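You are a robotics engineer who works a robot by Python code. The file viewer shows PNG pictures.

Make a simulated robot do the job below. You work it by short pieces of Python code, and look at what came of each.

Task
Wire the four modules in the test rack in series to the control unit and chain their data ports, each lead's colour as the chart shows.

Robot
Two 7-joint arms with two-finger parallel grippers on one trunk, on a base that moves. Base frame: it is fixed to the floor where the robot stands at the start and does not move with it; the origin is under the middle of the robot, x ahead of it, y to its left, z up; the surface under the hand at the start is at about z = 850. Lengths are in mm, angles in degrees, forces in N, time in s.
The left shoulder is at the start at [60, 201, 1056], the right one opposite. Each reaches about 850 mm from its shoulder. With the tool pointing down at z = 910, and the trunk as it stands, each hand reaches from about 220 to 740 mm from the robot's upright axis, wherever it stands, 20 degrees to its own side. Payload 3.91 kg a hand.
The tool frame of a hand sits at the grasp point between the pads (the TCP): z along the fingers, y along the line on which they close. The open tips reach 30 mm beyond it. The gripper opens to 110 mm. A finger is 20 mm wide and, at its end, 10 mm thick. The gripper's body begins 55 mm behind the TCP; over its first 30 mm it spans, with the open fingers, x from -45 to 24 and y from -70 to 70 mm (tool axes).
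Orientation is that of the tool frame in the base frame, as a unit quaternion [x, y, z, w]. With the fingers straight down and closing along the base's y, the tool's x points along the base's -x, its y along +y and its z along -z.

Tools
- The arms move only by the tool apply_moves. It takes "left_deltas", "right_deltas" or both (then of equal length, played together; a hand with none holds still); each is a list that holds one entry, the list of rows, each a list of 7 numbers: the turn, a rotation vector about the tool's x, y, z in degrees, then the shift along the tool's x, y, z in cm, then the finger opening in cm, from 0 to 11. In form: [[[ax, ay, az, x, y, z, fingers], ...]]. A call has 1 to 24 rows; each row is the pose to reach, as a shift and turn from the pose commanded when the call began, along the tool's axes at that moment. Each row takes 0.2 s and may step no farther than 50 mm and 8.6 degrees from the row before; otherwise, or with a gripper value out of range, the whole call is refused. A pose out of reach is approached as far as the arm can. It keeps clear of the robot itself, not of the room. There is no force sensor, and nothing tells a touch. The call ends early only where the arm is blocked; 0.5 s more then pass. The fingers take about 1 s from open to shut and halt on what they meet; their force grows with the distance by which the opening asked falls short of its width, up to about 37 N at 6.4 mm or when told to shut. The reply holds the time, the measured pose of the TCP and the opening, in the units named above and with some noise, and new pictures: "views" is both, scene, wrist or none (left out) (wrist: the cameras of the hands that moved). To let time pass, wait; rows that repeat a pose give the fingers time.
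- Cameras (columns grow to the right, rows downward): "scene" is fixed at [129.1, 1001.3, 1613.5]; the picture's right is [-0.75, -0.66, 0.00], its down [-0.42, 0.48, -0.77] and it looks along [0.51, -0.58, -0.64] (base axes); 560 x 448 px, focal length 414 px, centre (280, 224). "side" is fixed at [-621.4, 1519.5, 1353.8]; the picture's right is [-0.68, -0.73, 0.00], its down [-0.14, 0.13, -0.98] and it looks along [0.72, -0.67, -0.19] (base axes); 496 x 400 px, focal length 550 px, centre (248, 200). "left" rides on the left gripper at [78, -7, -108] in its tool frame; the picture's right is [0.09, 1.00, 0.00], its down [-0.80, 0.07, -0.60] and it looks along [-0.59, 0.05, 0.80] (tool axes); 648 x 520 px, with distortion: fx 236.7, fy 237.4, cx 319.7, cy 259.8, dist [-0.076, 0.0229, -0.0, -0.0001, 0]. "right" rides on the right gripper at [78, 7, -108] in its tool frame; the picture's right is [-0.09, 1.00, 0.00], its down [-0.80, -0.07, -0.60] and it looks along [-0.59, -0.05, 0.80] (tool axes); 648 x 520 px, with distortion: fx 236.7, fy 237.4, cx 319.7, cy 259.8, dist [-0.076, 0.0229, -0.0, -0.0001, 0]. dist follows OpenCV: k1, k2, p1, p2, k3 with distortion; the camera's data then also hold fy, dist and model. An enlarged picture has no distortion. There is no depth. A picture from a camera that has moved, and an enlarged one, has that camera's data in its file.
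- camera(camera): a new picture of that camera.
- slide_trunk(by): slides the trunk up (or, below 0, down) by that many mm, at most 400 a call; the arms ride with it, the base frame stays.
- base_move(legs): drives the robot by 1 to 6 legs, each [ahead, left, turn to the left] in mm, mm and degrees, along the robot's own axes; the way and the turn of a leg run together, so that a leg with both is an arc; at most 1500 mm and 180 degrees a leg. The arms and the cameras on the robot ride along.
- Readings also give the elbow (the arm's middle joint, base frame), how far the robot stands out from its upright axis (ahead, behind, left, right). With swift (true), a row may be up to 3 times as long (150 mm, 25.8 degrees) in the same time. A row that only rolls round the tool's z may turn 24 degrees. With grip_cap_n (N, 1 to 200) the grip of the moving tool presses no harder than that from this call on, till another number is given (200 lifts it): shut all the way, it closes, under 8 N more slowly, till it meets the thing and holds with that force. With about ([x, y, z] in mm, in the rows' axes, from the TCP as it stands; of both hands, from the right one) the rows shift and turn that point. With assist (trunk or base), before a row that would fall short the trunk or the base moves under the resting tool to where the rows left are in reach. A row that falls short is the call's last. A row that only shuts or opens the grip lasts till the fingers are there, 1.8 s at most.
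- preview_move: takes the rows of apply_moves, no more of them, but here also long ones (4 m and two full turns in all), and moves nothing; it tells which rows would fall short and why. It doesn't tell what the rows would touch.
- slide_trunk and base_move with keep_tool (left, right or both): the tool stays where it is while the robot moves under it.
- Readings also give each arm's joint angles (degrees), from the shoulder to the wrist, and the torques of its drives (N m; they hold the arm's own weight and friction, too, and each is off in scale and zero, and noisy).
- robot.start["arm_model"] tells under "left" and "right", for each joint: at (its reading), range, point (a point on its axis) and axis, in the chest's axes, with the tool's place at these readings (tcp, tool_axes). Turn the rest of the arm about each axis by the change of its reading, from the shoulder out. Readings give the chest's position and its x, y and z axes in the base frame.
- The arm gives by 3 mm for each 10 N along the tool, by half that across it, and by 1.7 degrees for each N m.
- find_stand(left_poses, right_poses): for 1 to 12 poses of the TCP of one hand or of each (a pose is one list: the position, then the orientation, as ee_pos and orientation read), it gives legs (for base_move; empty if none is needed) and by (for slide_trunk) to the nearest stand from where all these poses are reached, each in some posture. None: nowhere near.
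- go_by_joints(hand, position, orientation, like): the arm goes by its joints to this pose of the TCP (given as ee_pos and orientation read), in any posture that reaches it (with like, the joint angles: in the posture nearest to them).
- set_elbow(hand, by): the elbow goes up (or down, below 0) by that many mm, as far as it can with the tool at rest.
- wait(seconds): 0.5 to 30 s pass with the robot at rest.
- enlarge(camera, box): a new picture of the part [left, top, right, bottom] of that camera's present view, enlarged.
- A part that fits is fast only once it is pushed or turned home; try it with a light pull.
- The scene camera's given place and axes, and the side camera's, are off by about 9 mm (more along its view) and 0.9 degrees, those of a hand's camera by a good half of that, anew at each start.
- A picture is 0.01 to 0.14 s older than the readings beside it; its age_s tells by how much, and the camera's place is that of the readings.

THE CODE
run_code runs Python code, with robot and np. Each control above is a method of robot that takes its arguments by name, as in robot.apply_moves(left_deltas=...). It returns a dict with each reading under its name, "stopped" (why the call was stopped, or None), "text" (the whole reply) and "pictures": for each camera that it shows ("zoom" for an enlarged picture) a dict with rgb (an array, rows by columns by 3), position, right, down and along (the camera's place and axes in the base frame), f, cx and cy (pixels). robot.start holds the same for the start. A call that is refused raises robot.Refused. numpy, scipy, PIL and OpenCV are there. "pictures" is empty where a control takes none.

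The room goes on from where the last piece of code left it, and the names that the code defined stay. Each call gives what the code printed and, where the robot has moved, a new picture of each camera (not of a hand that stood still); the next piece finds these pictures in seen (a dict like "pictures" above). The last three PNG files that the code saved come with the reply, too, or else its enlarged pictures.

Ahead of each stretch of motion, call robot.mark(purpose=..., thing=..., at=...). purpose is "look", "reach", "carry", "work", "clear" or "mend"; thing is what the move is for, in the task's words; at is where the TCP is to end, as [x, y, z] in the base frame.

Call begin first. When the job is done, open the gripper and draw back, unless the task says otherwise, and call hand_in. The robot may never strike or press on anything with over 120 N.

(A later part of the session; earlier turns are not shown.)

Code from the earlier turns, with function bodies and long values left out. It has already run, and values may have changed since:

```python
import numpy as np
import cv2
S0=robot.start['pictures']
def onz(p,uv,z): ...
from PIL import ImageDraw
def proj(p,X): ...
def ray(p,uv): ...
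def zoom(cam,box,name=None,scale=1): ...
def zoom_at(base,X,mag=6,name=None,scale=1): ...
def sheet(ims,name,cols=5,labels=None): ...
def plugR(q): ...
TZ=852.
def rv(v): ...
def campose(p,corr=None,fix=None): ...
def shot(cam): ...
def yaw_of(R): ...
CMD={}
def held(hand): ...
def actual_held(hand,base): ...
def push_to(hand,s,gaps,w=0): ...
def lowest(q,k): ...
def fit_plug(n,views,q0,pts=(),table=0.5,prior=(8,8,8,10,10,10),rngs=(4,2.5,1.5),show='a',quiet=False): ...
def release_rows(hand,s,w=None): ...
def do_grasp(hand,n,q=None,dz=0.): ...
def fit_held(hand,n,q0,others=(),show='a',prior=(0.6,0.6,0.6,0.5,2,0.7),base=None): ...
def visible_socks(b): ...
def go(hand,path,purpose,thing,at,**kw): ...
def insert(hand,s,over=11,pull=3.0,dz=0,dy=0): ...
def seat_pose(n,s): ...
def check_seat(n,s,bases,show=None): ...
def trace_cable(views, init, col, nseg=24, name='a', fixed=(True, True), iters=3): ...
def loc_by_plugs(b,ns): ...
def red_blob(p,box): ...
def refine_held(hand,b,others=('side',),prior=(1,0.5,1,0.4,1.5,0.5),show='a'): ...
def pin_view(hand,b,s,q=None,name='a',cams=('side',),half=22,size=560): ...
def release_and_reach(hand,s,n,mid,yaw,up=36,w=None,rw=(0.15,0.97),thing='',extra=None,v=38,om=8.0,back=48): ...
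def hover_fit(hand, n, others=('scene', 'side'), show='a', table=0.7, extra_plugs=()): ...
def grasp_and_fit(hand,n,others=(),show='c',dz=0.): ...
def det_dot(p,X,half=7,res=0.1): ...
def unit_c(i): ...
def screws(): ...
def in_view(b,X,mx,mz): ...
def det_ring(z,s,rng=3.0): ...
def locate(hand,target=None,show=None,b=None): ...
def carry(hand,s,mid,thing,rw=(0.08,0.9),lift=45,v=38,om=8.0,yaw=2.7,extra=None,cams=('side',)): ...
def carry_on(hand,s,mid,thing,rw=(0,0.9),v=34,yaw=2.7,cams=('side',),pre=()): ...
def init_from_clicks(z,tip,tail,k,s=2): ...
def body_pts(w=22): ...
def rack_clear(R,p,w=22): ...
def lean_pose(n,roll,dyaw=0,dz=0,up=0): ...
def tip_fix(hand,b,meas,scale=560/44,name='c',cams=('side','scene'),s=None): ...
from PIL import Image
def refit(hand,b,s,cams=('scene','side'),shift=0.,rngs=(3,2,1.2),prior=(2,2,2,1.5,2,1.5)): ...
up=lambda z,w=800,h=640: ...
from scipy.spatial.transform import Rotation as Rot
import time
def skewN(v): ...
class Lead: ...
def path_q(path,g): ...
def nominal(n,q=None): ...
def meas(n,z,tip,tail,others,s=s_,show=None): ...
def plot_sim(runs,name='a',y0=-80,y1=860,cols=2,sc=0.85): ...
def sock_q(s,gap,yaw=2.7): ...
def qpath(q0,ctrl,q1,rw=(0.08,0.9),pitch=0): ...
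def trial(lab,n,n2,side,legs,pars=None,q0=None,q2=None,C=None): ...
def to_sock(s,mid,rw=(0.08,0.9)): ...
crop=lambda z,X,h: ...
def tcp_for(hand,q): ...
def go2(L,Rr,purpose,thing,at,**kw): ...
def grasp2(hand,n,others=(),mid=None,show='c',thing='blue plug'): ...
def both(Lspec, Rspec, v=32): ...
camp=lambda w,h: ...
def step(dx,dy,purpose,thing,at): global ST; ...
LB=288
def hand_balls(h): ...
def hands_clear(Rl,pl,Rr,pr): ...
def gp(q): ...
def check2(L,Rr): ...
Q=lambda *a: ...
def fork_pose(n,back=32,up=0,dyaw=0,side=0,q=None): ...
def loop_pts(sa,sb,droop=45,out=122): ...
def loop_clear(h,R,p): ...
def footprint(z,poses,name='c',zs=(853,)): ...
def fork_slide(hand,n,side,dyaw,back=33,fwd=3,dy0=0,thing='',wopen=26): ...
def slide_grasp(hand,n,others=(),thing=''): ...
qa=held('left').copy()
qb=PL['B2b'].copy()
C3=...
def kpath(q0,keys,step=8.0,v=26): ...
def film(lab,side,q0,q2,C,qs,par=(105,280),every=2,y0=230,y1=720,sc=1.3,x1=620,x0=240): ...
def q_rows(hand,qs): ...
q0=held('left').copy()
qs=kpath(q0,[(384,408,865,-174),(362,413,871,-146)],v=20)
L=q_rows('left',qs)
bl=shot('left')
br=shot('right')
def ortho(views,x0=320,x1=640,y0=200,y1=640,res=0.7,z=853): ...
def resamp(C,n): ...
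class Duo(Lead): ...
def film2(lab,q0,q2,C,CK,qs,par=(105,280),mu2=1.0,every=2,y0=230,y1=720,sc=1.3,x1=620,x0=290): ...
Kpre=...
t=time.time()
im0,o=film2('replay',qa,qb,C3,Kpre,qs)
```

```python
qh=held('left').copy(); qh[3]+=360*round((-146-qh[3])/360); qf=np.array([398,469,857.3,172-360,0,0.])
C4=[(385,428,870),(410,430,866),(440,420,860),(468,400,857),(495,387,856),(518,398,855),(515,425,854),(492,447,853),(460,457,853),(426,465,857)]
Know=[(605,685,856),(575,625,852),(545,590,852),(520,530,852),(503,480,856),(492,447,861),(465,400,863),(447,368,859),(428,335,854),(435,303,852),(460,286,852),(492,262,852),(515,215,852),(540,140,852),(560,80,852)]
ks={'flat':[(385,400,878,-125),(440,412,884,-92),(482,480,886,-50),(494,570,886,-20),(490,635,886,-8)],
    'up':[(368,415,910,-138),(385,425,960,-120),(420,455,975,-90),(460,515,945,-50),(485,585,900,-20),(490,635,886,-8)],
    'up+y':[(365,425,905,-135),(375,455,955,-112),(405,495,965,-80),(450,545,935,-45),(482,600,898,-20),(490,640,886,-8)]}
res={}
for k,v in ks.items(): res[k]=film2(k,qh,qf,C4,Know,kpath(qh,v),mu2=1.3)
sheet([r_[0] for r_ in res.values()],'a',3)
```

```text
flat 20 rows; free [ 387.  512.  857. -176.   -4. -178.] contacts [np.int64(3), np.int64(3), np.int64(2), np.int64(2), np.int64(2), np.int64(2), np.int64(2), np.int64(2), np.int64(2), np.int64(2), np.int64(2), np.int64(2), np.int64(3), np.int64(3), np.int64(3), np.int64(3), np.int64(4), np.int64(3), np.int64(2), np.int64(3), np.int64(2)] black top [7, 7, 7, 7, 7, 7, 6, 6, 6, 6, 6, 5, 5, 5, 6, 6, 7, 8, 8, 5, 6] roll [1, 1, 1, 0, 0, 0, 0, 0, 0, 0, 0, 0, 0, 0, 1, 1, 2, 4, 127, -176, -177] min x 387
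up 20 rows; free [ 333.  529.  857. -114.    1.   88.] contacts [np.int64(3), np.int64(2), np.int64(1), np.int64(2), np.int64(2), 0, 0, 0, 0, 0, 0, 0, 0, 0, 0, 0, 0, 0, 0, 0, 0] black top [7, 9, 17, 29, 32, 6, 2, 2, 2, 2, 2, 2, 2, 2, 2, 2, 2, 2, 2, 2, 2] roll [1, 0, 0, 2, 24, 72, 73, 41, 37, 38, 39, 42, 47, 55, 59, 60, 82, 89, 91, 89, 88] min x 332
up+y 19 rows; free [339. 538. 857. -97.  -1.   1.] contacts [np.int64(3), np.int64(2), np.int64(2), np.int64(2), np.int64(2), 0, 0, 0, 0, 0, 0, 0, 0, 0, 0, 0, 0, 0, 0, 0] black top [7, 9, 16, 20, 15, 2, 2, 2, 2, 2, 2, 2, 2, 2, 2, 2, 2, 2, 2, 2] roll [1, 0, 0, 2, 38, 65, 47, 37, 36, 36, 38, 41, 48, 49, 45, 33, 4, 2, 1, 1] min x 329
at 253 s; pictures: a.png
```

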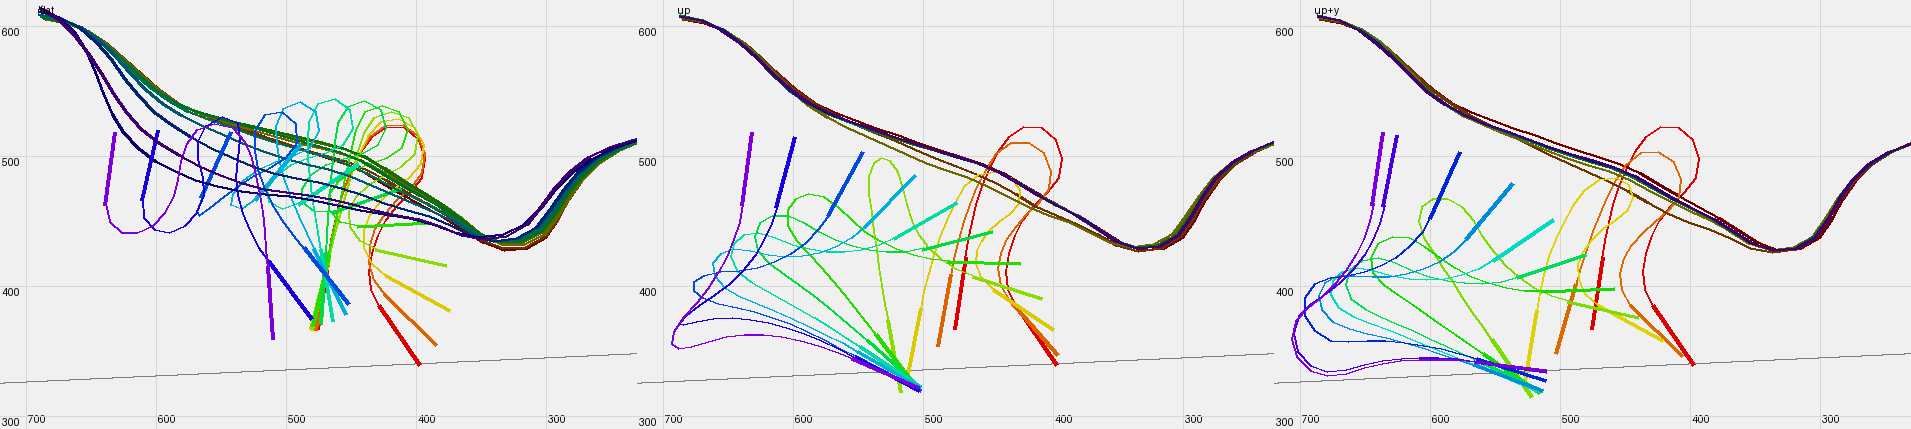

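```python
def kpath(q0,keys,step=8.0,v=26):
    K=np.array([np.r_[q0[:4],0]]+[(list(k)+[0])[:5] for k in keys],float); cst=lambda A:np.maximum(np.linalg.norm(np.diff(A[:,:3],axis=0),axis=1)/v,np.linalg.norm(np.diff(A[:,3:5],axis=0),axis=1)/step)
    from scipy.interpolate import CubicSpline
    s=np.r_[0,np.cumsum(cst(K))]; cs=CubicSpline(s,K,bc_type='natural'); t=np.linspace(0,s[-1],600); cost=np.r_[0,np.cumsum(cst(cs(t)))]; m=1
    while True:
        st=np.ones(m+3); st[0]=0.5; st[-1]=0.4; st[-2]=0.8
        if st.sum()>=cost[-1]: break
        m+=1
    return [np.r_[cs(np.interp(x,cost,t)),0] for x in np.cumsum(st)/st.sum()*cost[-1]]
ks={'rack':[(380,405,900,-146,0),(415,405,950,-135,-5),(450,440,975,-105,-5),(480,510,945,-60,0),(495,585,900,-22,0),(495,635,886,-8,0)],
    'rack2':[(385,400,890,-150,-5),(430,395,940,-150,-15),(470,430,975,-120,-15),(495,500,950,-70,-5),(505,580,905,-25,0),(505,635,886,-8,0)],
    'hang':[(380,410,910,-146,-5),(410,420,1000,-135,-15),(440,450,1110,-105,-20),(490,480,1170,-60,-20),(500,520,1110,-30,-15),(490,580,990,-15,-5),(495,635,886,-8,0)]}
res={}
for k,v in ks.items(): res[k]=film2(k,qh,qf,C4,Know,kpath(qh,v,v=32),mu2=1.3); print('    z',[int(x[2][2]-TZ) for x in res[k][1]])
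sheet([r_[0] for r_ in res.values()],'a',3)
```

```text
rack 21 rows; free [380. 494. 857. 178.  -2. 178.] contacts [np.int64(3), np.int64(2), np.int64(1), np.int64(1), np.int64(1), np.int64(1), np.int64(1), np.int64(1), np.int64(1), np.int64(1), np.int64(1), np.int64(1), np.int64(1), np.int64(1), np.int64(1), np.int64(3), np.int64(4), np.int64(4), np.int64(4), np.int64(3), np.int64(3), np.int64(3)] black top [7, 7, 4, 4, 4, 4, 4, 4, 4, 4, 4, 4, 4, 4, 4, 5, 4, 4, 4, 4, 4, 4] roll [1, 1, 23, 86, 89, 90, 92, 93, 94, 94, 96, 110, 131, 156, 175, 176, 177, 177, 177, 177, 177, 177] min x 380
    z [7, 7, 9, 7, 7, 7, 7, 7, 7, 7, 7, 8, 9, 9, 7, 7, 7, 7, 7, 7, 7, 7]
rack2 23 rows; free [379. 493. 857. 171.  -2. 177.] contacts [np.int64(3), np.int64(2), np.int64(2), np.int64(1), np.int64(1), np.int64(1), np.int64(1), np.int64(1), np.int64(1), np.int64(1), np.int64(1), np.int64(1), np.int64(2), np.int64(2), np.int64(1), np.int64(1), np.int64(2), np.int64(2), np.int64(2), np.int64(2), np.int64(3), np.int64(3), np.int64(2), np.int64(3)] black top [7, 6, 7, 4, 5, 5, 5, 4, 4, 4, 4, 4, 4, 4, 4, 4, 4, 4, 4, 4, 4, 4, 4, 4] roll [1, 0, 0, 1, 51, 90, 92, 97, 106, 112, 119, 128, 138, 151, 166, 176, 177, 177, 177, 177, 177, 177, 177, 177] min x 379
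    z [7, 7, 7, 7, 10, 7, 7, 8, 8, 9, 9, 9, 9, 9, 8, 7, 7, 7, 7, 7, 7, 7, 7, 7]
hang 27 rows; free [429. 545. 857. -57.  -1.   1.] contacts [np.int64(3), np.int64(2), np.int64(1), np.int64(1), np.int64(2), np.int64(1), np.int64(0), 0, 0, 0, 0, 0, 0, 0, 0, 0, 0, 0, 0, 0, 0, 0, 0, 0, 0, 0, 0, 0] black top [7, 8, 14, 29, 48, 65, 50, 2, 2, 2, 2, 2, 2, 2, 2, 2, 2, 2, 2, 2, 2, 2, 2, 2, 2, 2, 2, 2] roll [1, 1, 0, 2, 44, 87, 90, 54, 54, 55, 57, 68, 73, 72, 72, 72, 72, 71, 62, 52, 44, 39, 37, 34, 45, 25, 2, 0] min x 350
    z [7, 7, 7, 7, 10, 7, 9, 17, 20, 24, 26, 29, 40, 48, 49, 45, 36, 28, 27, 25, 23, 20, 16, 13, 10, 9, 7, 7]
at 253 s; pictures: a.png
```

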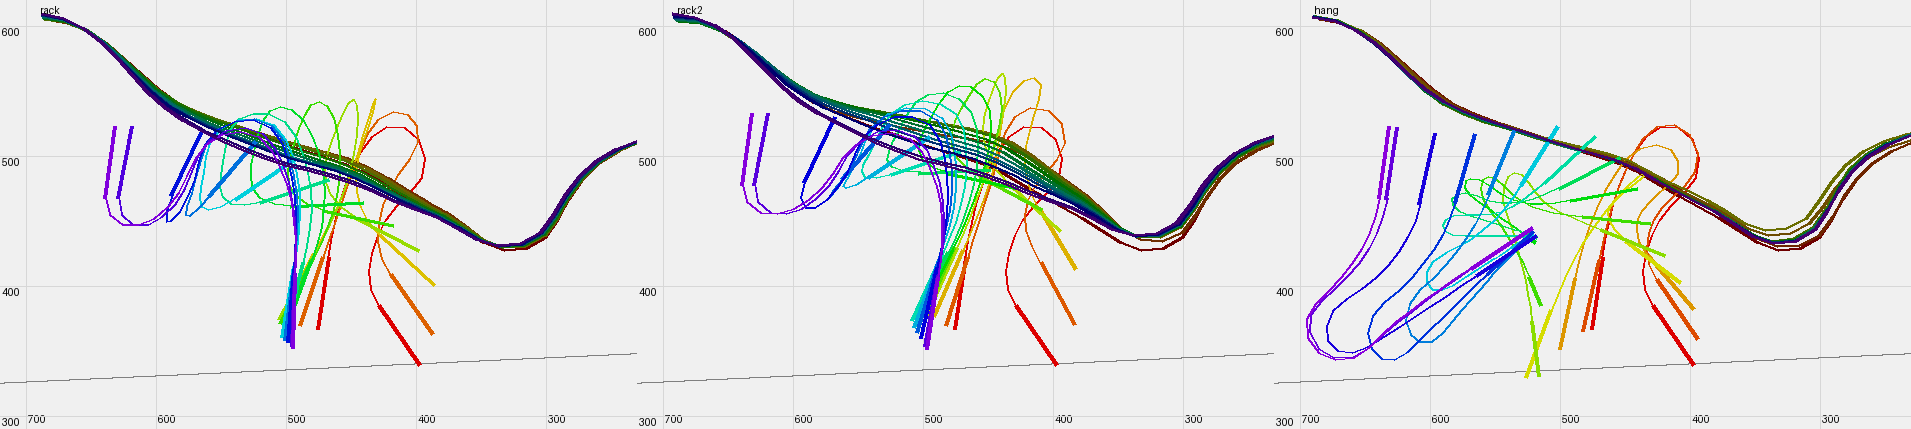

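```python
ks={'hang':[(372,415,915,-146,-4),(388,425,1000,-138,-12),(425,445,1105,-112,-18),(475,465,1165,-70,-18)]}
down=[(500,500,1110,-35,-14),(495,565,990,-15,-5),(495,630,886,-8,0)]
ims=[]
for par,mu2 in (((105,280),0.8),((105,200),1.6),((95,350),1.3)):
    q1s=kpath(qh,ks['hang'],v=36); q2s=kpath(q1s[-1],[(k[0],k[1],k[2],k[3],k[4]) for k in down],v=32)
    q2s=[np.r_[q[:4],q1s[-1][4]*max(0,1-(i+1)/len(q2s)*1.2),0] for i,q in enumerate(q2s)]
    im,o=film2(f'{par} {mu2}',qh,qf,C4,Know,q1s+q2s,par=par,mu2=mu2); ims.append(im); print('    z',[int(x[2][2]-TZ) for x in o],'top',o[len(q1s)][2].round(),'clear',hands_clear(*gp(o[-1][0]),*gp(o[-1][2])))
sheet(ims,'a',3)
```

```text
(105, 280) 0.8 29 rows; free [425. 537. 857. -60.  -1.   1.] contacts [np.int64(3), np.int64(2), np.int64(2), np.int64(2), 0, 0, 0, 0, 0, 0, 0, 0, 0, 0, 0, 0, 0, 0, 0, 0, 0, 0, 0, 0, 0, 0, 0, 0, 0, 0] black top [7, 9, 20, 29, 2, 2, 2, 2, 2, 2, 2, 2, 2, 2, 2, 2, 2, 2, 2, 2, 2, 2, 2, 2, 2, 2, 2, 2, 2, 2] roll [1, 0, 1, 18, 72, 56, 51, 54, 56, 57, 61, 70, 72, 72, 72, 72, 72, 71, 70, 65, 56, 47, 39, 36, 33, 30, 43, 23, 1, 0] min x 346
    z [7, 7, 7, 9, 10, 14, 17, 20, 23, 26, 27, 30, 37, 42, 44, 44, 39, 33, 28, 27, 26, 25, 22, 19, 16, 13, 10, 9, 7, 7] top [ 432.  518.  894. -116.   78.   72.] clear -37
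(105, 200) 1.6 29 rows; free [428. 528. 857. -60.  -1.   2.] contacts [np.int64(2), np.int64(2), np.int64(1), np.int64(2), np.int64(2), 0, 0, 0, 0, 0, 0, 0, 0, 0, 0, 0, 0, 0, 0, 0, 0, 0, 0, 0, 0, 0, 0, 0, 0, 0] black top [6, 9, 21, 40, 64, 25, 2, 2, 2, 2, 2, 2, 2, 2, 2, 2, 2, 2, 2, 2, 2, 2, 2, 2, 2, 2, 2, 2, 2, 2] roll [1, 1, 1, 25, 80, 86, 52, 52, 52, 56, 66, 67, 67, 67, 66, 66, 66, 65, 65, 63, 54, 46, 39, 36, 35, 33, 42, 29, 3, 1] min x 340
    z [7, 7, 7, 9, 8, 10, 17, 21, 24, 27, 31, 41, 49, 54, 57, 56, 52, 47, 38, 27, 26, 24, 22, 19, 16, 13, 10, 9, 7, 7] top [ 428.  511.  906. -109.   73.   67.] clear -32
(95, 350) 1.3 29 rows; free [408. 538. 857. -73.  -0.  86.] contacts [np.int64(2), np.int64(2), np.int64(1), np.int64(2), np.int64(2), 0, 0, 0, 0, 0, 0, 0, 0, 0, 0, 0, 0, 0, 0, 0, 0, 0, 0, 0, 0, 0, 0, 0, 0, 0] black top [6, 8, 19, 37, 54, 21, 2, 2, 2, 2, 2, 2, 2, 2, 2, 2, 2, 2, 2, 2, 2, 2, 2, 2, 2, 2, 2, 2, 2, 2] roll [0, 0, 0, 8, 87, 90, 66, 58, 61, 64, 65, 64, 62, 61, 64, 64, 62, 60, 61, 59, 53, 46, 41, 42, 45, 83, 87, 86, 86, 86] min x 354
    z [7, 7, 7, 8, 7, 8, 15, 18, 21, 24, 25, 27, 27, 28, 28, 28, 28, 27, 27, 27, 26, 24, 21, 16, 14, 8, 7, 7, 7, 7] top [ 424.  519.  878. -152.   80.   64.] clear -42
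at 253 s; pictures: a.png
```

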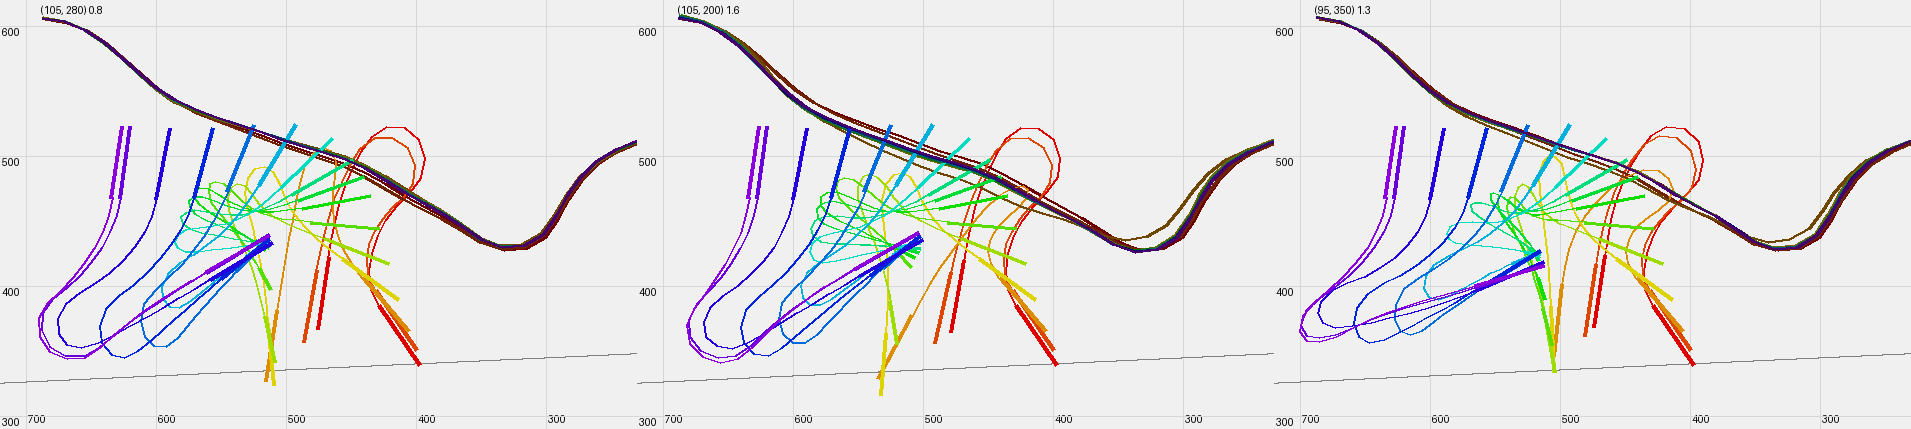

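```python
q1s=kpath(qh,[(372,415,915,-146,-4),(388,425,1000,-136,-12),(420,438,1105,-108,-17),(462,445,1178,-62,-16),(505,450,1198,-15,-12)],v=36,step=8.2)
im,o=film2('lift',qh,qf,C4,Know,q1s,mu2=1.3); print([int(x[2][2]-TZ) for x in o])
L=q_rows('left',q1s); print([hands_clear(w['R'],w['p'],CMD['right']['R'],CMD['right']['p']) for w in L])
go('left',L,'carry','lift the blue lead out from under the black cable and turn it toward the rack',L[-1]['p'])
X=[440,480,930]; za=zoom_at(S0['scene'],X,2.5,'a',1.6); zb=zoom_at(S0['side'],X,4,'b',1.6)
```

```text
lift 20 rows; free [432. 449. 934. -58.  79.  71.] contacts [np.int64(3), np.int64(2), np.int64(1), np.int64(2), np.int64(2), 0, 0, 0, 0, 0, 0, 0, 0, 0, 0, 0, 0, 0, 0, 0, 0] black top [7, 9, 21, 41, 55, 2, 2, 2, 2, 2, 2, 2, 2, 2, 2, 2, 2, 2, 2, 2, 2] roll [1, 0, 1, 26, 86, 71, 51, 52, 52, 52, 60, 72, 72, 72, 71, 71, 71, 71, 71, 71, 71] min x 337
[7, 7, 7, 9, 7, 13, 17, 20, 24, 26, 28, 38, 48, 57, 63, 69, 73, 77, 80, 83, 84]
[100, 95, 98, 106, 123, 134, 138, 145, 152, 155, 158, 161, 159, 152, 145, 139, 134, 131, 130, 129]
{'left': 20} every row is in reach
t=257.0 left rows=20 pos=[ 487.   454.2 1219.6] err=[-0.55 -0.5  -1.16] rot err=[-0.08 -0.12  0.24] w=14.9 q=[-28.  26.  34.  79. -44.  78.  48.] chest z=1053.9
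at 259 s; pictures: scene, left, side, a.png, b.png
```

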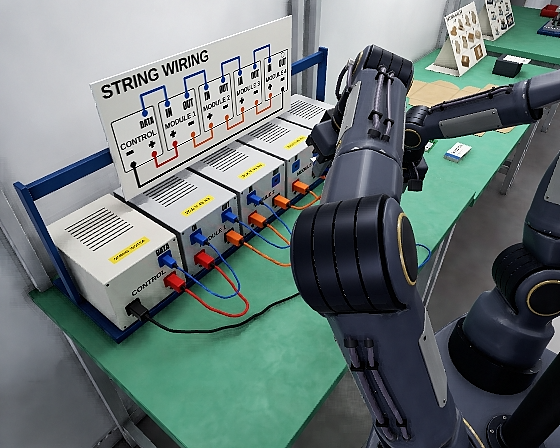

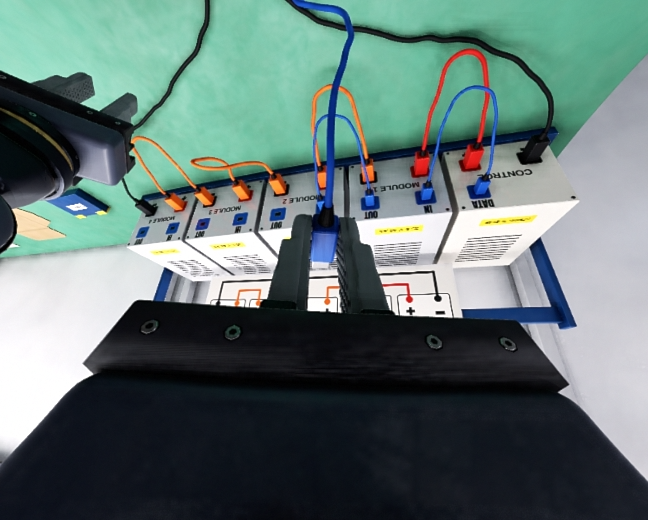

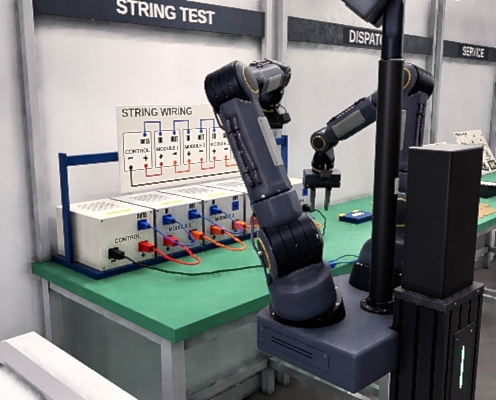

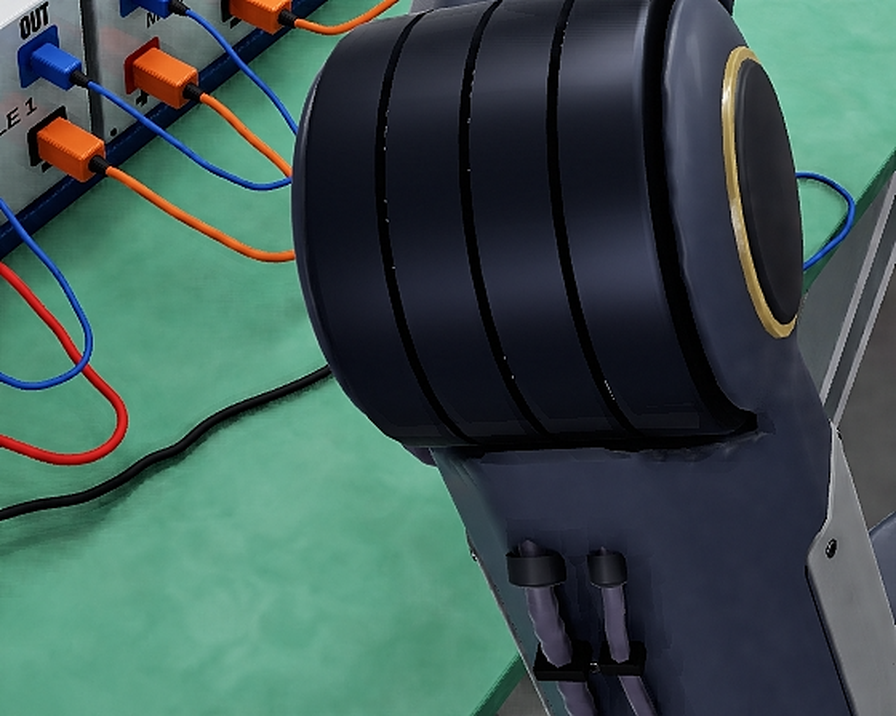

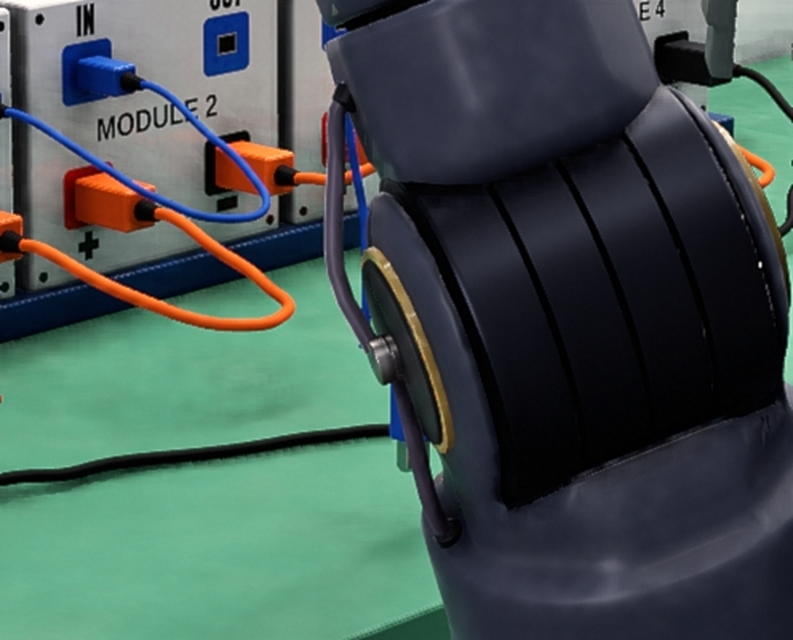

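```python
o_,d_=ray(zb,np.array([406,470])/1.6); print([(o_+d_*(x-o_[0])/d_[0]).round() for x in (410,430,450,470)])
qtop=held('left').copy(); print(qtop)
bl=shot('left'); Kp=[onz(bl,np.array(uv,float),852.) for uv in ((500,55),(460,40),(400,39),(350,28),(315,20),(290,2),(208,2),(203,32),(185,68),(160,105))]; print(np.round(Kp)[:,:2].tolist())
SS={}
im=Image.fromarray(up(zb,992,800)); d=ImageDraw.Draw(im); im2=Image.fromarray(up(bl,972,780)); d2=ImageDraw.Draw(im2)
for par,col in (((105,280),'red'),((105,420),'yellow'),((105,650),'cyan')):
    S=Lead('D',-1,*par,L=LB,mu=0.9); S.start(np.r_[qh[:4],0,0],qf,C4); S.move(q1s+[qtop]*6,step=8); SS[par]=S; f=S.free(); tip=f[:3]+plugR(f)[:,0]*28; print(par,f.round(),'tip',tip.round())
    for u in proj(zb,np.r_[S.X,[f[:3]],[tip]])*2: d.ellipse([u[0]-3,u[1]-3,u[0]+3,u[1]+3],fill=col)
    for u in proj(bl,np.r_[S.X,[f[:3]],[tip]])*1.5: d2.ellipse([u[0]-2,u[1]-2,u[0]+2,u[1]+2],fill=col)
sheet([np.array(im),np.array(im2)],'a',2)
```

```text
[array([410., 503., 873.]), array([430., 483., 864.]), array([450., 463., 855.]), array([470., 443., 845.])]
[ 504.88  449.89 1197.72  -14.94  -12.03   -0.01]
[[589.0, 683.0], [561.0, 621.0], [546.0, 539.0], [522.0, 470.0], [505.0, 425.0], [482.0, 397.0], [461.0, 291.0], [486.0, 265.0], [520.0, 207.0], [563.0, 119.0]]
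(105, 280) [434. 447. 934. -56.  78.  71.] tip [437. 442. 907.]
(105, 420) [433. 454. 920. -68.  83.  78.] tip [434. 451. 893.]
(105, 650) [437. 460. 908. -82.  87.  83.] tip [437. 459. 880.]
at 262 s; pictures: a.png
```

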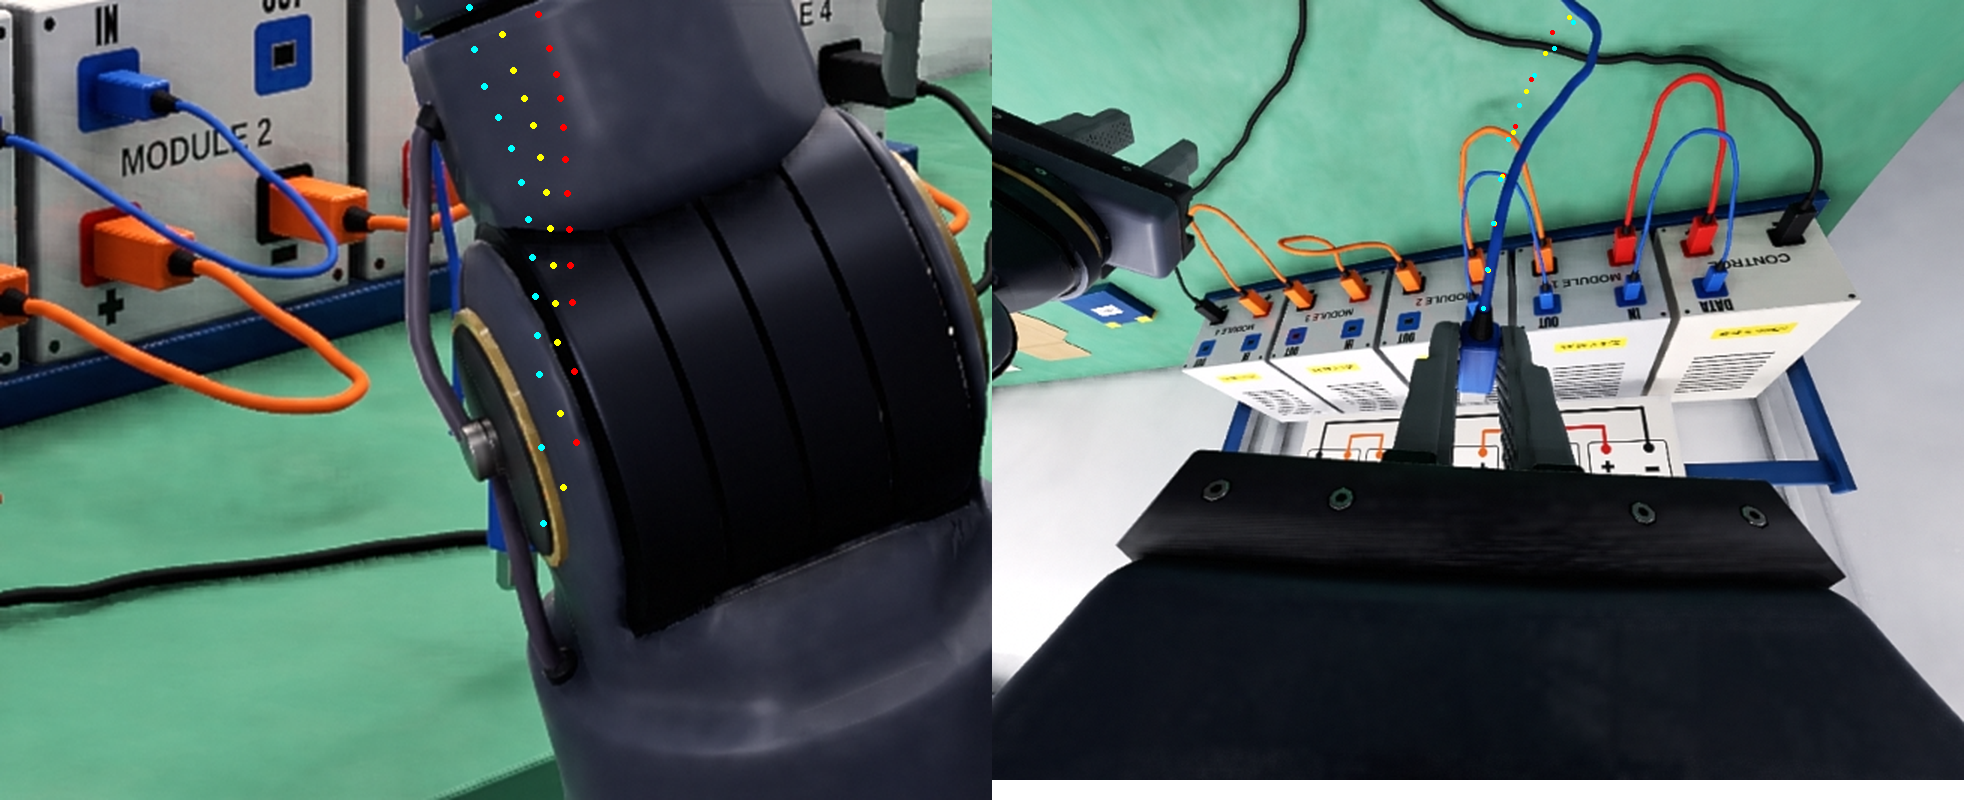

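```python
zb=zoom_at(S0['side'],[440,480,930],4); bl=shot('left'); zl=zoom(  'left',[200,0,470,216]); zl['shot']=bl['shot']
for k in('position','right','down','along'): zl[k]=bl[k]
sheet([up(zb,992,800),up(zl,997,800)],'a',2)
```

```text
at 266 s; pictures: a.png
```

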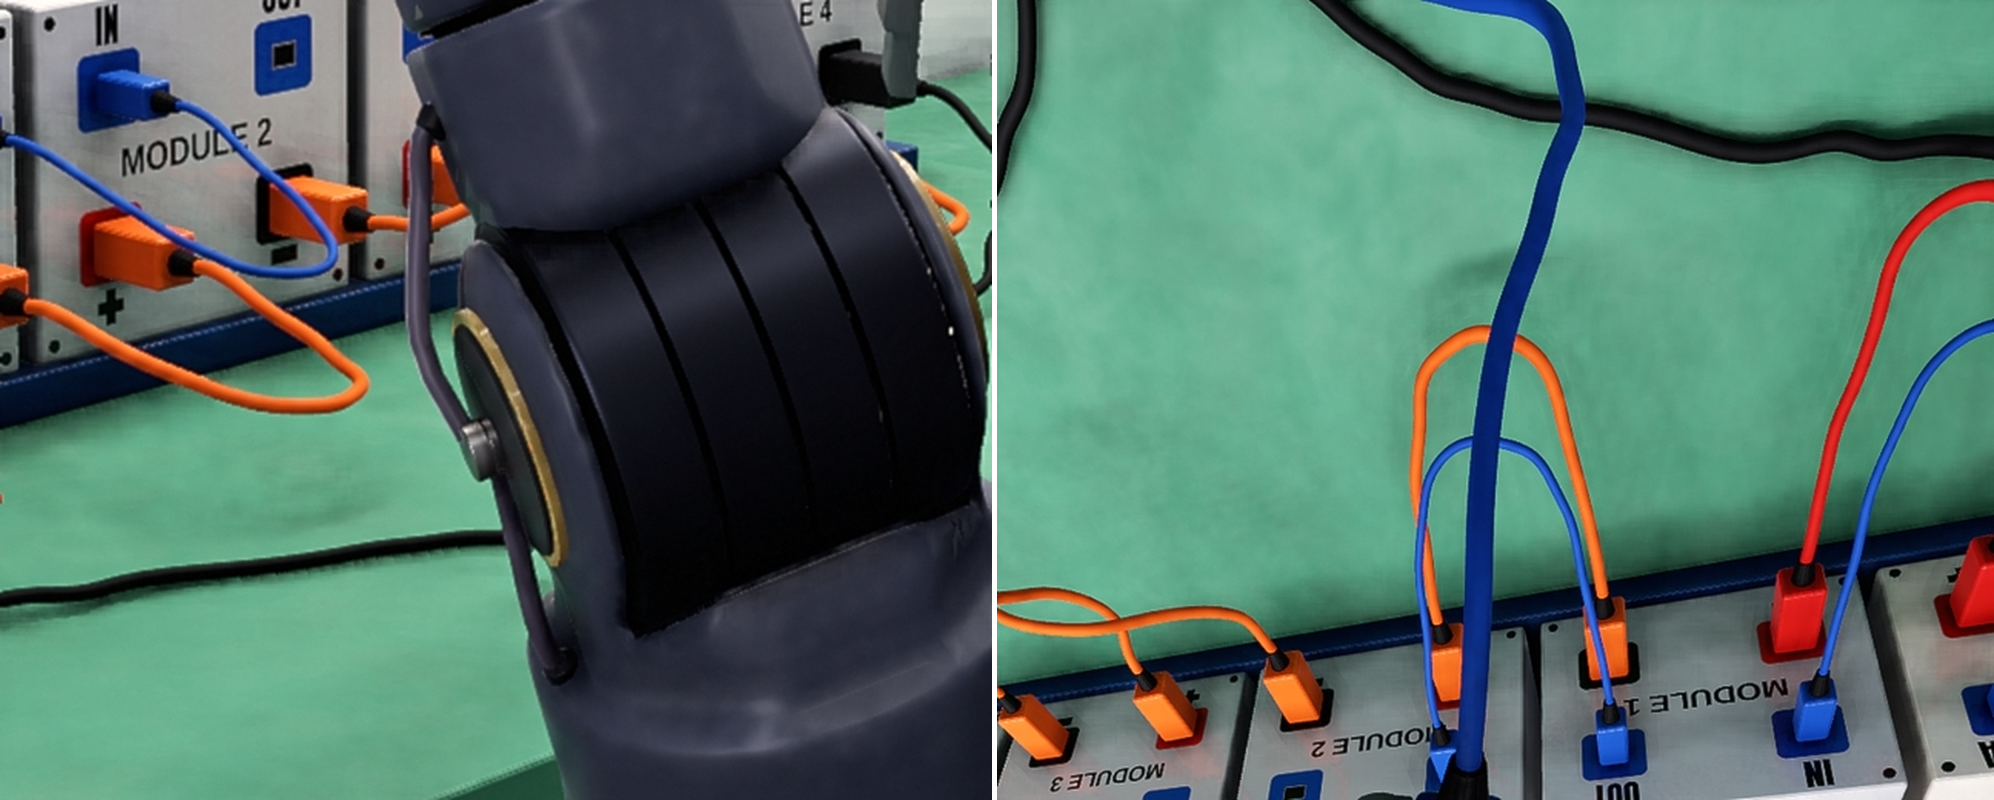

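```python
obs=(np.array([(1470,760),(1480,560),(1495,380),(1530,260),(1560,150),(1573,100),(1560,40),(1530,12),(1470,3)],float)-[997,0])/(997/648)
import copy
def mk(ell,W,mu=0.5,droop=7,rb=27,side=-1,L=None):
    S=Lead('D',side,ell,W,L=L or 294,mu=mu,rb=rb)
    for j,a in ((0,0.5),(1,0.6),(3,-0.5),(4,-0.6)):
        S.rest[j]=S.rest[j]@rv(np.array([0,droop*a,0.])); S.rest[S.n-j]=S.rest[S.n-j]@rv(np.array([0,droop*a,0.]))
    return S
def hang(S,th0):
    S.setbase(qtop); S.q=qtop.copy(); S.th=th0.copy(); S.P=S.fk(S.th)[2]; S.N=np.zeros(len(S.P))
    for _ in range(10): S.relax(S.P,S.N,it=6,visc=0.3)
    return S
th0=SS[(105,420)].th; tab=[]
for ell in (85,105):
  for W in (250,450,800):
    for dr in (7,14):
        S=hang(mk(ell,W,droop=dr),th0); uv=proj(zl,resamp(S.X,300)); e=np.array([np.linalg.norm(uv-o_,axis=1).min() for o_ in obs]); f=S.free(); tab.append((e.mean(),ell,W,dr,(f[:3]+plugR(f)[:,0]*28).round(),S))
tab.sort(key=lambda r:r[0])
for r_ in tab: print(round(r_[0],1),*r_[1:5])
im=Image.fromarray(up(zl,1296,1040)); d=ImageDraw.Draw(im)
for r_,col in zip(tab,('red','yellow','cyan')):
    for u in proj(zl,r_[5].X)*2: d.ellipse([u[0]-4,u[1]-4,u[0]+4,u[1]+4],fill=col)
im.save('a.png')
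```

```text
10.2 85 800 7 [453. 462. 857.]
10.4 85 800 14 [456. 461. 856.]
23.2 85 450 14 [449. 458. 863.]
25.8 85 450 7 [446. 459. 864.]
32.1 105 800 14 [446. 460. 867.]
34.8 105 800 7 [443. 461. 868.]
34.8 85 250 14 [443. 449. 872.]
37.1 85 250 7 [440. 450. 873.]
41.1 105 250 7 [440. 440. 901.]
41.2 105 250 14 [443. 439. 899.]
41.8 105 450 14 [440. 452. 880.]
42.5 105 450 7 [437. 453. 881.]
at 266 s; pictures: a.png
```

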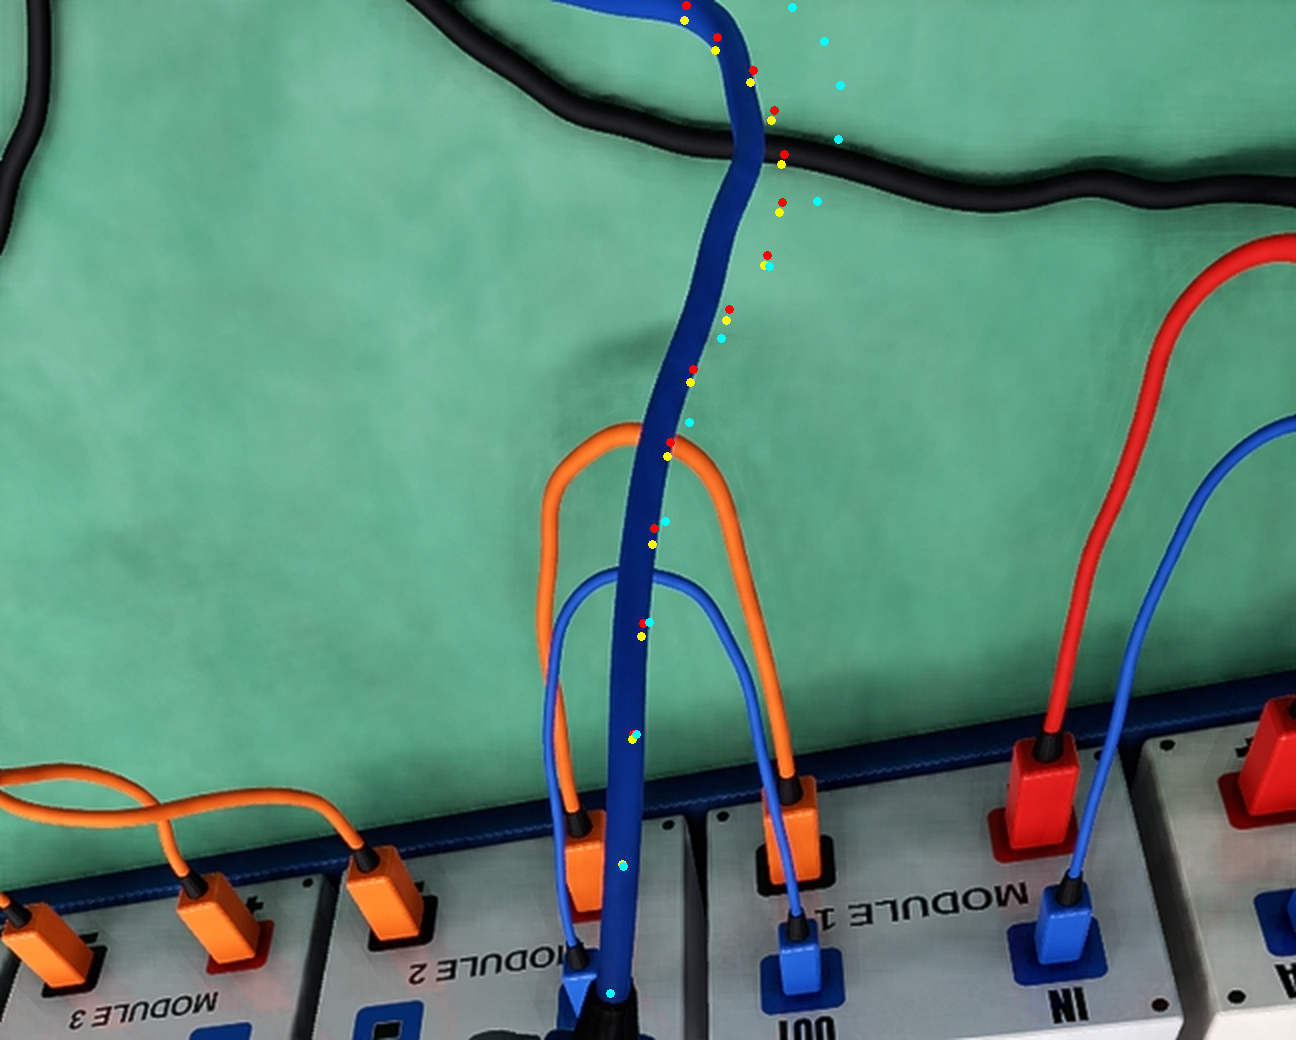

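```python
def kpath(q0,keys,step=8.0,v=26):
    K=np.array([q0[:5]]+[(list(k)+[0])[:5] for k in keys],float); cst=lambda A:np.maximum(np.linalg.norm(np.diff(A[:,:3],axis=0),axis=1)/v,np.linalg.norm(np.diff(A[:,3:5],axis=0),axis=1)/step)
    from scipy.interpolate import CubicSpline
    s=np.r_[0,np.cumsum(cst(K))]; cs=CubicSpline(s,K,bc_type='natural'); t=np.linspace(0,s[-1],600); cost=np.r_[0,np.cumsum(cst(cs(t)))]; m=1
    while True:
        st=np.ones(m+3); st[0]=0.5; st[-1]=0.4; st[-2]=0.8
        if st.sum()>=cost[-1]: break
        m+=1
    return [np.r_[cs(np.interp(x,cost,t)),0] for x in np.cumsum(st)/st.sum()*cost[-1]]
sets=[(85,800,0.4),(70,800,0.9),(105,600,0.5),(105,280,0.9)]
H={p:hang(mk(*p),th0) for p in sets}
ks={'back':[(492,452,1172,-15,-12),(445,462,1135,-15,-10),(415,480,1075,-16,-6),(420,540,990,-18,-2),(450,600,915,-20,0),(475,640,886,-22,0)],
    'back2':[(495,448,1172,-13,-12),(445,445,1135,-10,-10),(405,455,1075,-10,-6),(405,510,990,-14,-2),(440,590,915,-20,0),(470,640,886,-22,0)]}
runs=[]
for k,v in ks.items():
    qs=kpath(qtop,v,v=30); outs=[]
    for p in sets:
        S=copy.deepcopy(H[p]); o=S.move(qs,step=5); outs.append(o); print(k,len(qs),p,o[-1][2].round(),'pitch',[int(x[2][4]) for x in o],'roll',[int(x[2][5]) for x in o],'clear',hands_clear(*gp(qs[-1]),*gp(o[-1][2])))
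    runs.append((k,outs))
plot_sim(runs,y0=230,y1=760,cols=2,sc=1.2)
```

```text
back 16 (85, 800, 0.4) [434. 485. 857. -44.  -0.  87.] pitch [83, 64, 47, 32, 23, 15, 2, 1, 0, 0, 0, 0, -2, 0, 0, 0] roll [178, 167, 164, 166, 173, 174, 174, 175, 175, 176, 176, 176, 88, 87, 87, 86] clear 26
back 16 (70, 800, 0.9) [441. 482. 857. -15.   2.  94.] pitch [75, 45, 28, 20, 5, 0, 0, 0, 0, 0, 0, 0, 0, 0, 0, 1] roll [-175, -178, 179, 179, 178, 178, 178, 178, 177, 177, 177, 177, 177, 177, 176, 93] clear 45
back 16 (105, 600, 0.5) [412. 489. 857. -57.  -0.   0.] pitch [85, 80, 69, 58, 47, 37, 27, 20, 10, 2, 0, 0, 0, 0, 0, 0] roll [125, 127, 113, 99, 85, 72, 63, 63, 82, 86, 87, 86, 1, 0, 0, 0] clear 25
back 16 (105, 280, 0.9) [388. 479. 857. -67.  -0.   1.] pitch [79, 79, 76, 67, 57, 48, 38, 29, 22, 10, 1, 0, 0, 0, 0, 0] roll [87, 87, 89, 83, 72, 61, 54, 49, 43, 62, 62, 34, 3, 1, 1, 0] clear 36
back2 17 (85, 800, 0.4) [427. 477. 857. -45.  -0.  87.] pitch [84, 63, 47, 33, 24, 17, 2, 1, 0, 0, 0, 0, 0, 0, 0, 0, 0] roll [-178, 171, 167, 167, 173, 174, 175, 175, 175, 176, 173, 88, 87, 87, 87, 87, 86] clear 33
back2 17 (70, 800, 0.9) [434. 472. 857. -11.  -0.  88.] pitch [75, 44, 27, 21, 7, 0, 0, 0, 0, 0, 0, 0, 0, 0, 0, 0, 0] roll [-171, -174, -178, 179, 178, 178, 178, 178, 177, 177, 177, 177, 177, 176, 176, 88, 87] clear 55
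back2 17 (105, 600, 0.5) [410. 481. 857. -58.  -0.   0.] pitch [85, 80, 69, 58, 47, 37, 27, 20, 11, 3, 1, 0, 0, 0, 0, 0, 0] roll [125, 133, 121, 108, 94, 80, 69, 67, 79, 86, 86, 86, 2, 1, 0, 0, 0] clear 30
back2 17 (105, 280, 0.9) [387. 464. 857. -70.  -1.   1.] pitch [79, 79, 76, 67, 57, 48, 39, 30, 24, 13, 2, 0, 0, 0, 0, 0, 0] roll [87, 87, 91, 88, 77, 66, 58, 52, 44, 59, 64, 43, 10, 2, 1, 0, 0] clear 36
at 266 s; pictures: a.png
```

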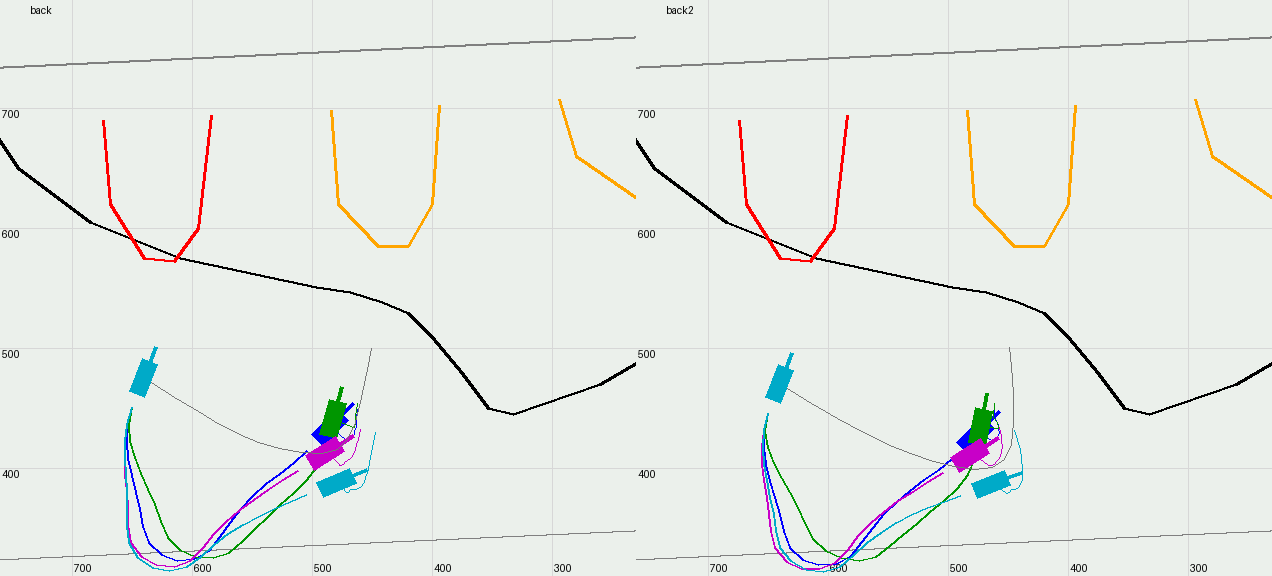

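```python
def fam(psi,phi,tip=(430,450),reach=135):
    h=np.array([np.cos(np.radians(psi)),np.sin(np.radians(psi))]); m=np.array([np.cos(np.radians(psi+phi)),np.sin(np.radians(psi+phi))]); T=np.array(tip,float)
    a=T+h*52; b_=a+m*55; c_=T+h*45+m*reach; fin=np.array([478,652.]); e=0.45*c_+0.55*fin+[18,10]
    return [(*a,1194,psi*0.85-2,-12),(*b_,1165,psi,-12),(*c_,1070,psi,-8),(*e,960,0.45*psi-8,-2),(*fin,886,-16,0)]
runs=[]
for psi,phi in ((0,0),(25,0),(25,15),(50,0),(50,20)):
    qs=kpath(qtop,fam(psi,phi),v=32); outs=[]
    for p in sets:
        S=copy.deepcopy(H[p]); o=S.move(qs,step=6); outs.append(o); print((psi,phi),len(qs),p,o[-1][2].round(),'roll',[int(x[2][5]) for x in o if x[2][4]<60],'clear',hands_clear(*gp(qs[-1]),*gp(o[-1][2])))
    runs.append((str((psi,phi)),outs))
plot_sim(runs,y0=280,y1=760,cols=5,sc=0.8)
```

```text
(0, 0) 19 (85, 800, 0.4) [454. 463. 857. -66.  -0.   0.] roll [0, 6, 2, 3, 3, 2, 2, 2, 2, 1, 0, 0, 0, 0, 0] clear 14
(0, 0) 19 (70, 800, 0.9) [ 464.  450.  857. -173.    0.    3.] roll [-4, -1, 0, 0, 0, 1, 1, 1, 1, 2, 2, 2, 2, 2, 2, 2] clear 85
(0, 0) 19 (105, 600, 0.5) [461. 471. 857. -55.  -0.   0.] roll [36, 61, 87, 87, 88, 88, 87, 69, 1, 0, 0] clear 19
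(0, 0) 19 (105, 280, 0.9) [487. 470. 857. -58.  -1.   1.] roll [34, 41, 51, 76, 79, 89, 105, 129, 92, 0] clear 10
(25, 0) 20 (85, 800, 0.4) [452. 474. 857. -65.  -0.   0.] roll [0, 5, 2, 3, 2, 2, 2, 2, 1, 0, 0, 0, 0] clear 6
(25, 0) 20 (70, 800, 0.9) [ 455.  462.  857. -155.    0.    3.] roll [-1, 0, 0, 0, 1, 1, 1, 1, 2, 2, 2, 3, 3, 3] clear 59
(25, 0) 20 (105, 600, 0.5) [450. 485. 857. -56.  -0.   0.] roll [10, 6, 88, 88, 86, 1, 0, 0] clear 13
(25, 0) 20 (105, 280, 0.9) [484. 497. 857. -44.  -1.   0.] roll [19, 38, 43, 79, 81, 90, 91, 0, 0] clear 5
(25, 15) 19 (85, 800, 0.4) [447. 481. 857. -65.  -0.   0.] roll [8, 6, 3, 3, 2, 2, 2, 1, 0, 0, 0, 0] clear 2
(25, 15) 19 (70, 800, 0.9) [ 453.  467.  857. -139.    0.    3.] roll [5, 1, 1, 0, 1, 1, 1, 1, 2, 2, 3, 3, 3] clear 45
(25, 15) 19 (105, 600, 0.5) [454. 494. 857. -53.  -0.   0.] roll [37, 51, 87, 88, 88, 87, 1, 0, 0] clear 9
(25, 15) 19 (105, 280, 0.9) [474. 511. 857. -44.  -1.   0.] roll [38, 41, 74, 81, 87, 90, 0, 0] clear 1
(50, 0) 23 (85, 800, 0.4) [443. 482. 857. -66.  -0.   0.] roll [3, 1, 3, 3, 2, 2, 2, 1, 1, 0, 0, 0, 0] clear 2
(50, 0) 23 (70, 800, 0.9) [ 446.  473.  857. -134.    0.    3.] roll [-1, 0, 0, 0, 1, 1, 1, 1, 2, 2, 3, 3, 3, 3] clear 40
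(50, 0) 23 (105, 600, 0.5) [436. 494. 857. -59.  -0.   0.] roll [5, 17, 88, 88, 86, 1, 0, 0] clear 12
(50, 0) 23 (105, 280, 0.9) [477. 511. 857. -43.  -1.   0.] roll [34, 35, 56, 78, 70, 25, 1, 0, 0] clear 2
(50, 20) 23 (85, 800, 0.4) [433. 487. 857. -69.  -0.   0.] roll [10, 4, 3, 3, 2, 2, 2, 1, 1, 0, 0, 0, 0] clear 1
(50, 20) 23 (70, 800, 0.9) [ 441.  479.  857. -113.    0.    4.] roll [6, 0, 1, 0, 1, 1, 1, 1, 1, 2, 2, 3, 3, 3] clear 2
(50, 20) 23 (105, 600, 0.5) [437. 501. 857. -58.  -0.   0.] roll [14, 40, 46, 87, 88, 88, 88, 86, 1, 0, 0] clear 11
(50, 20) 23 (105, 280, 0.9) [456. 521. 857. -48.  -1.   1.] roll [23, 38, 35, 61, 77, 67, 20, 2, 0, 0] clear -6
at 266 s; pictures: a.png
```

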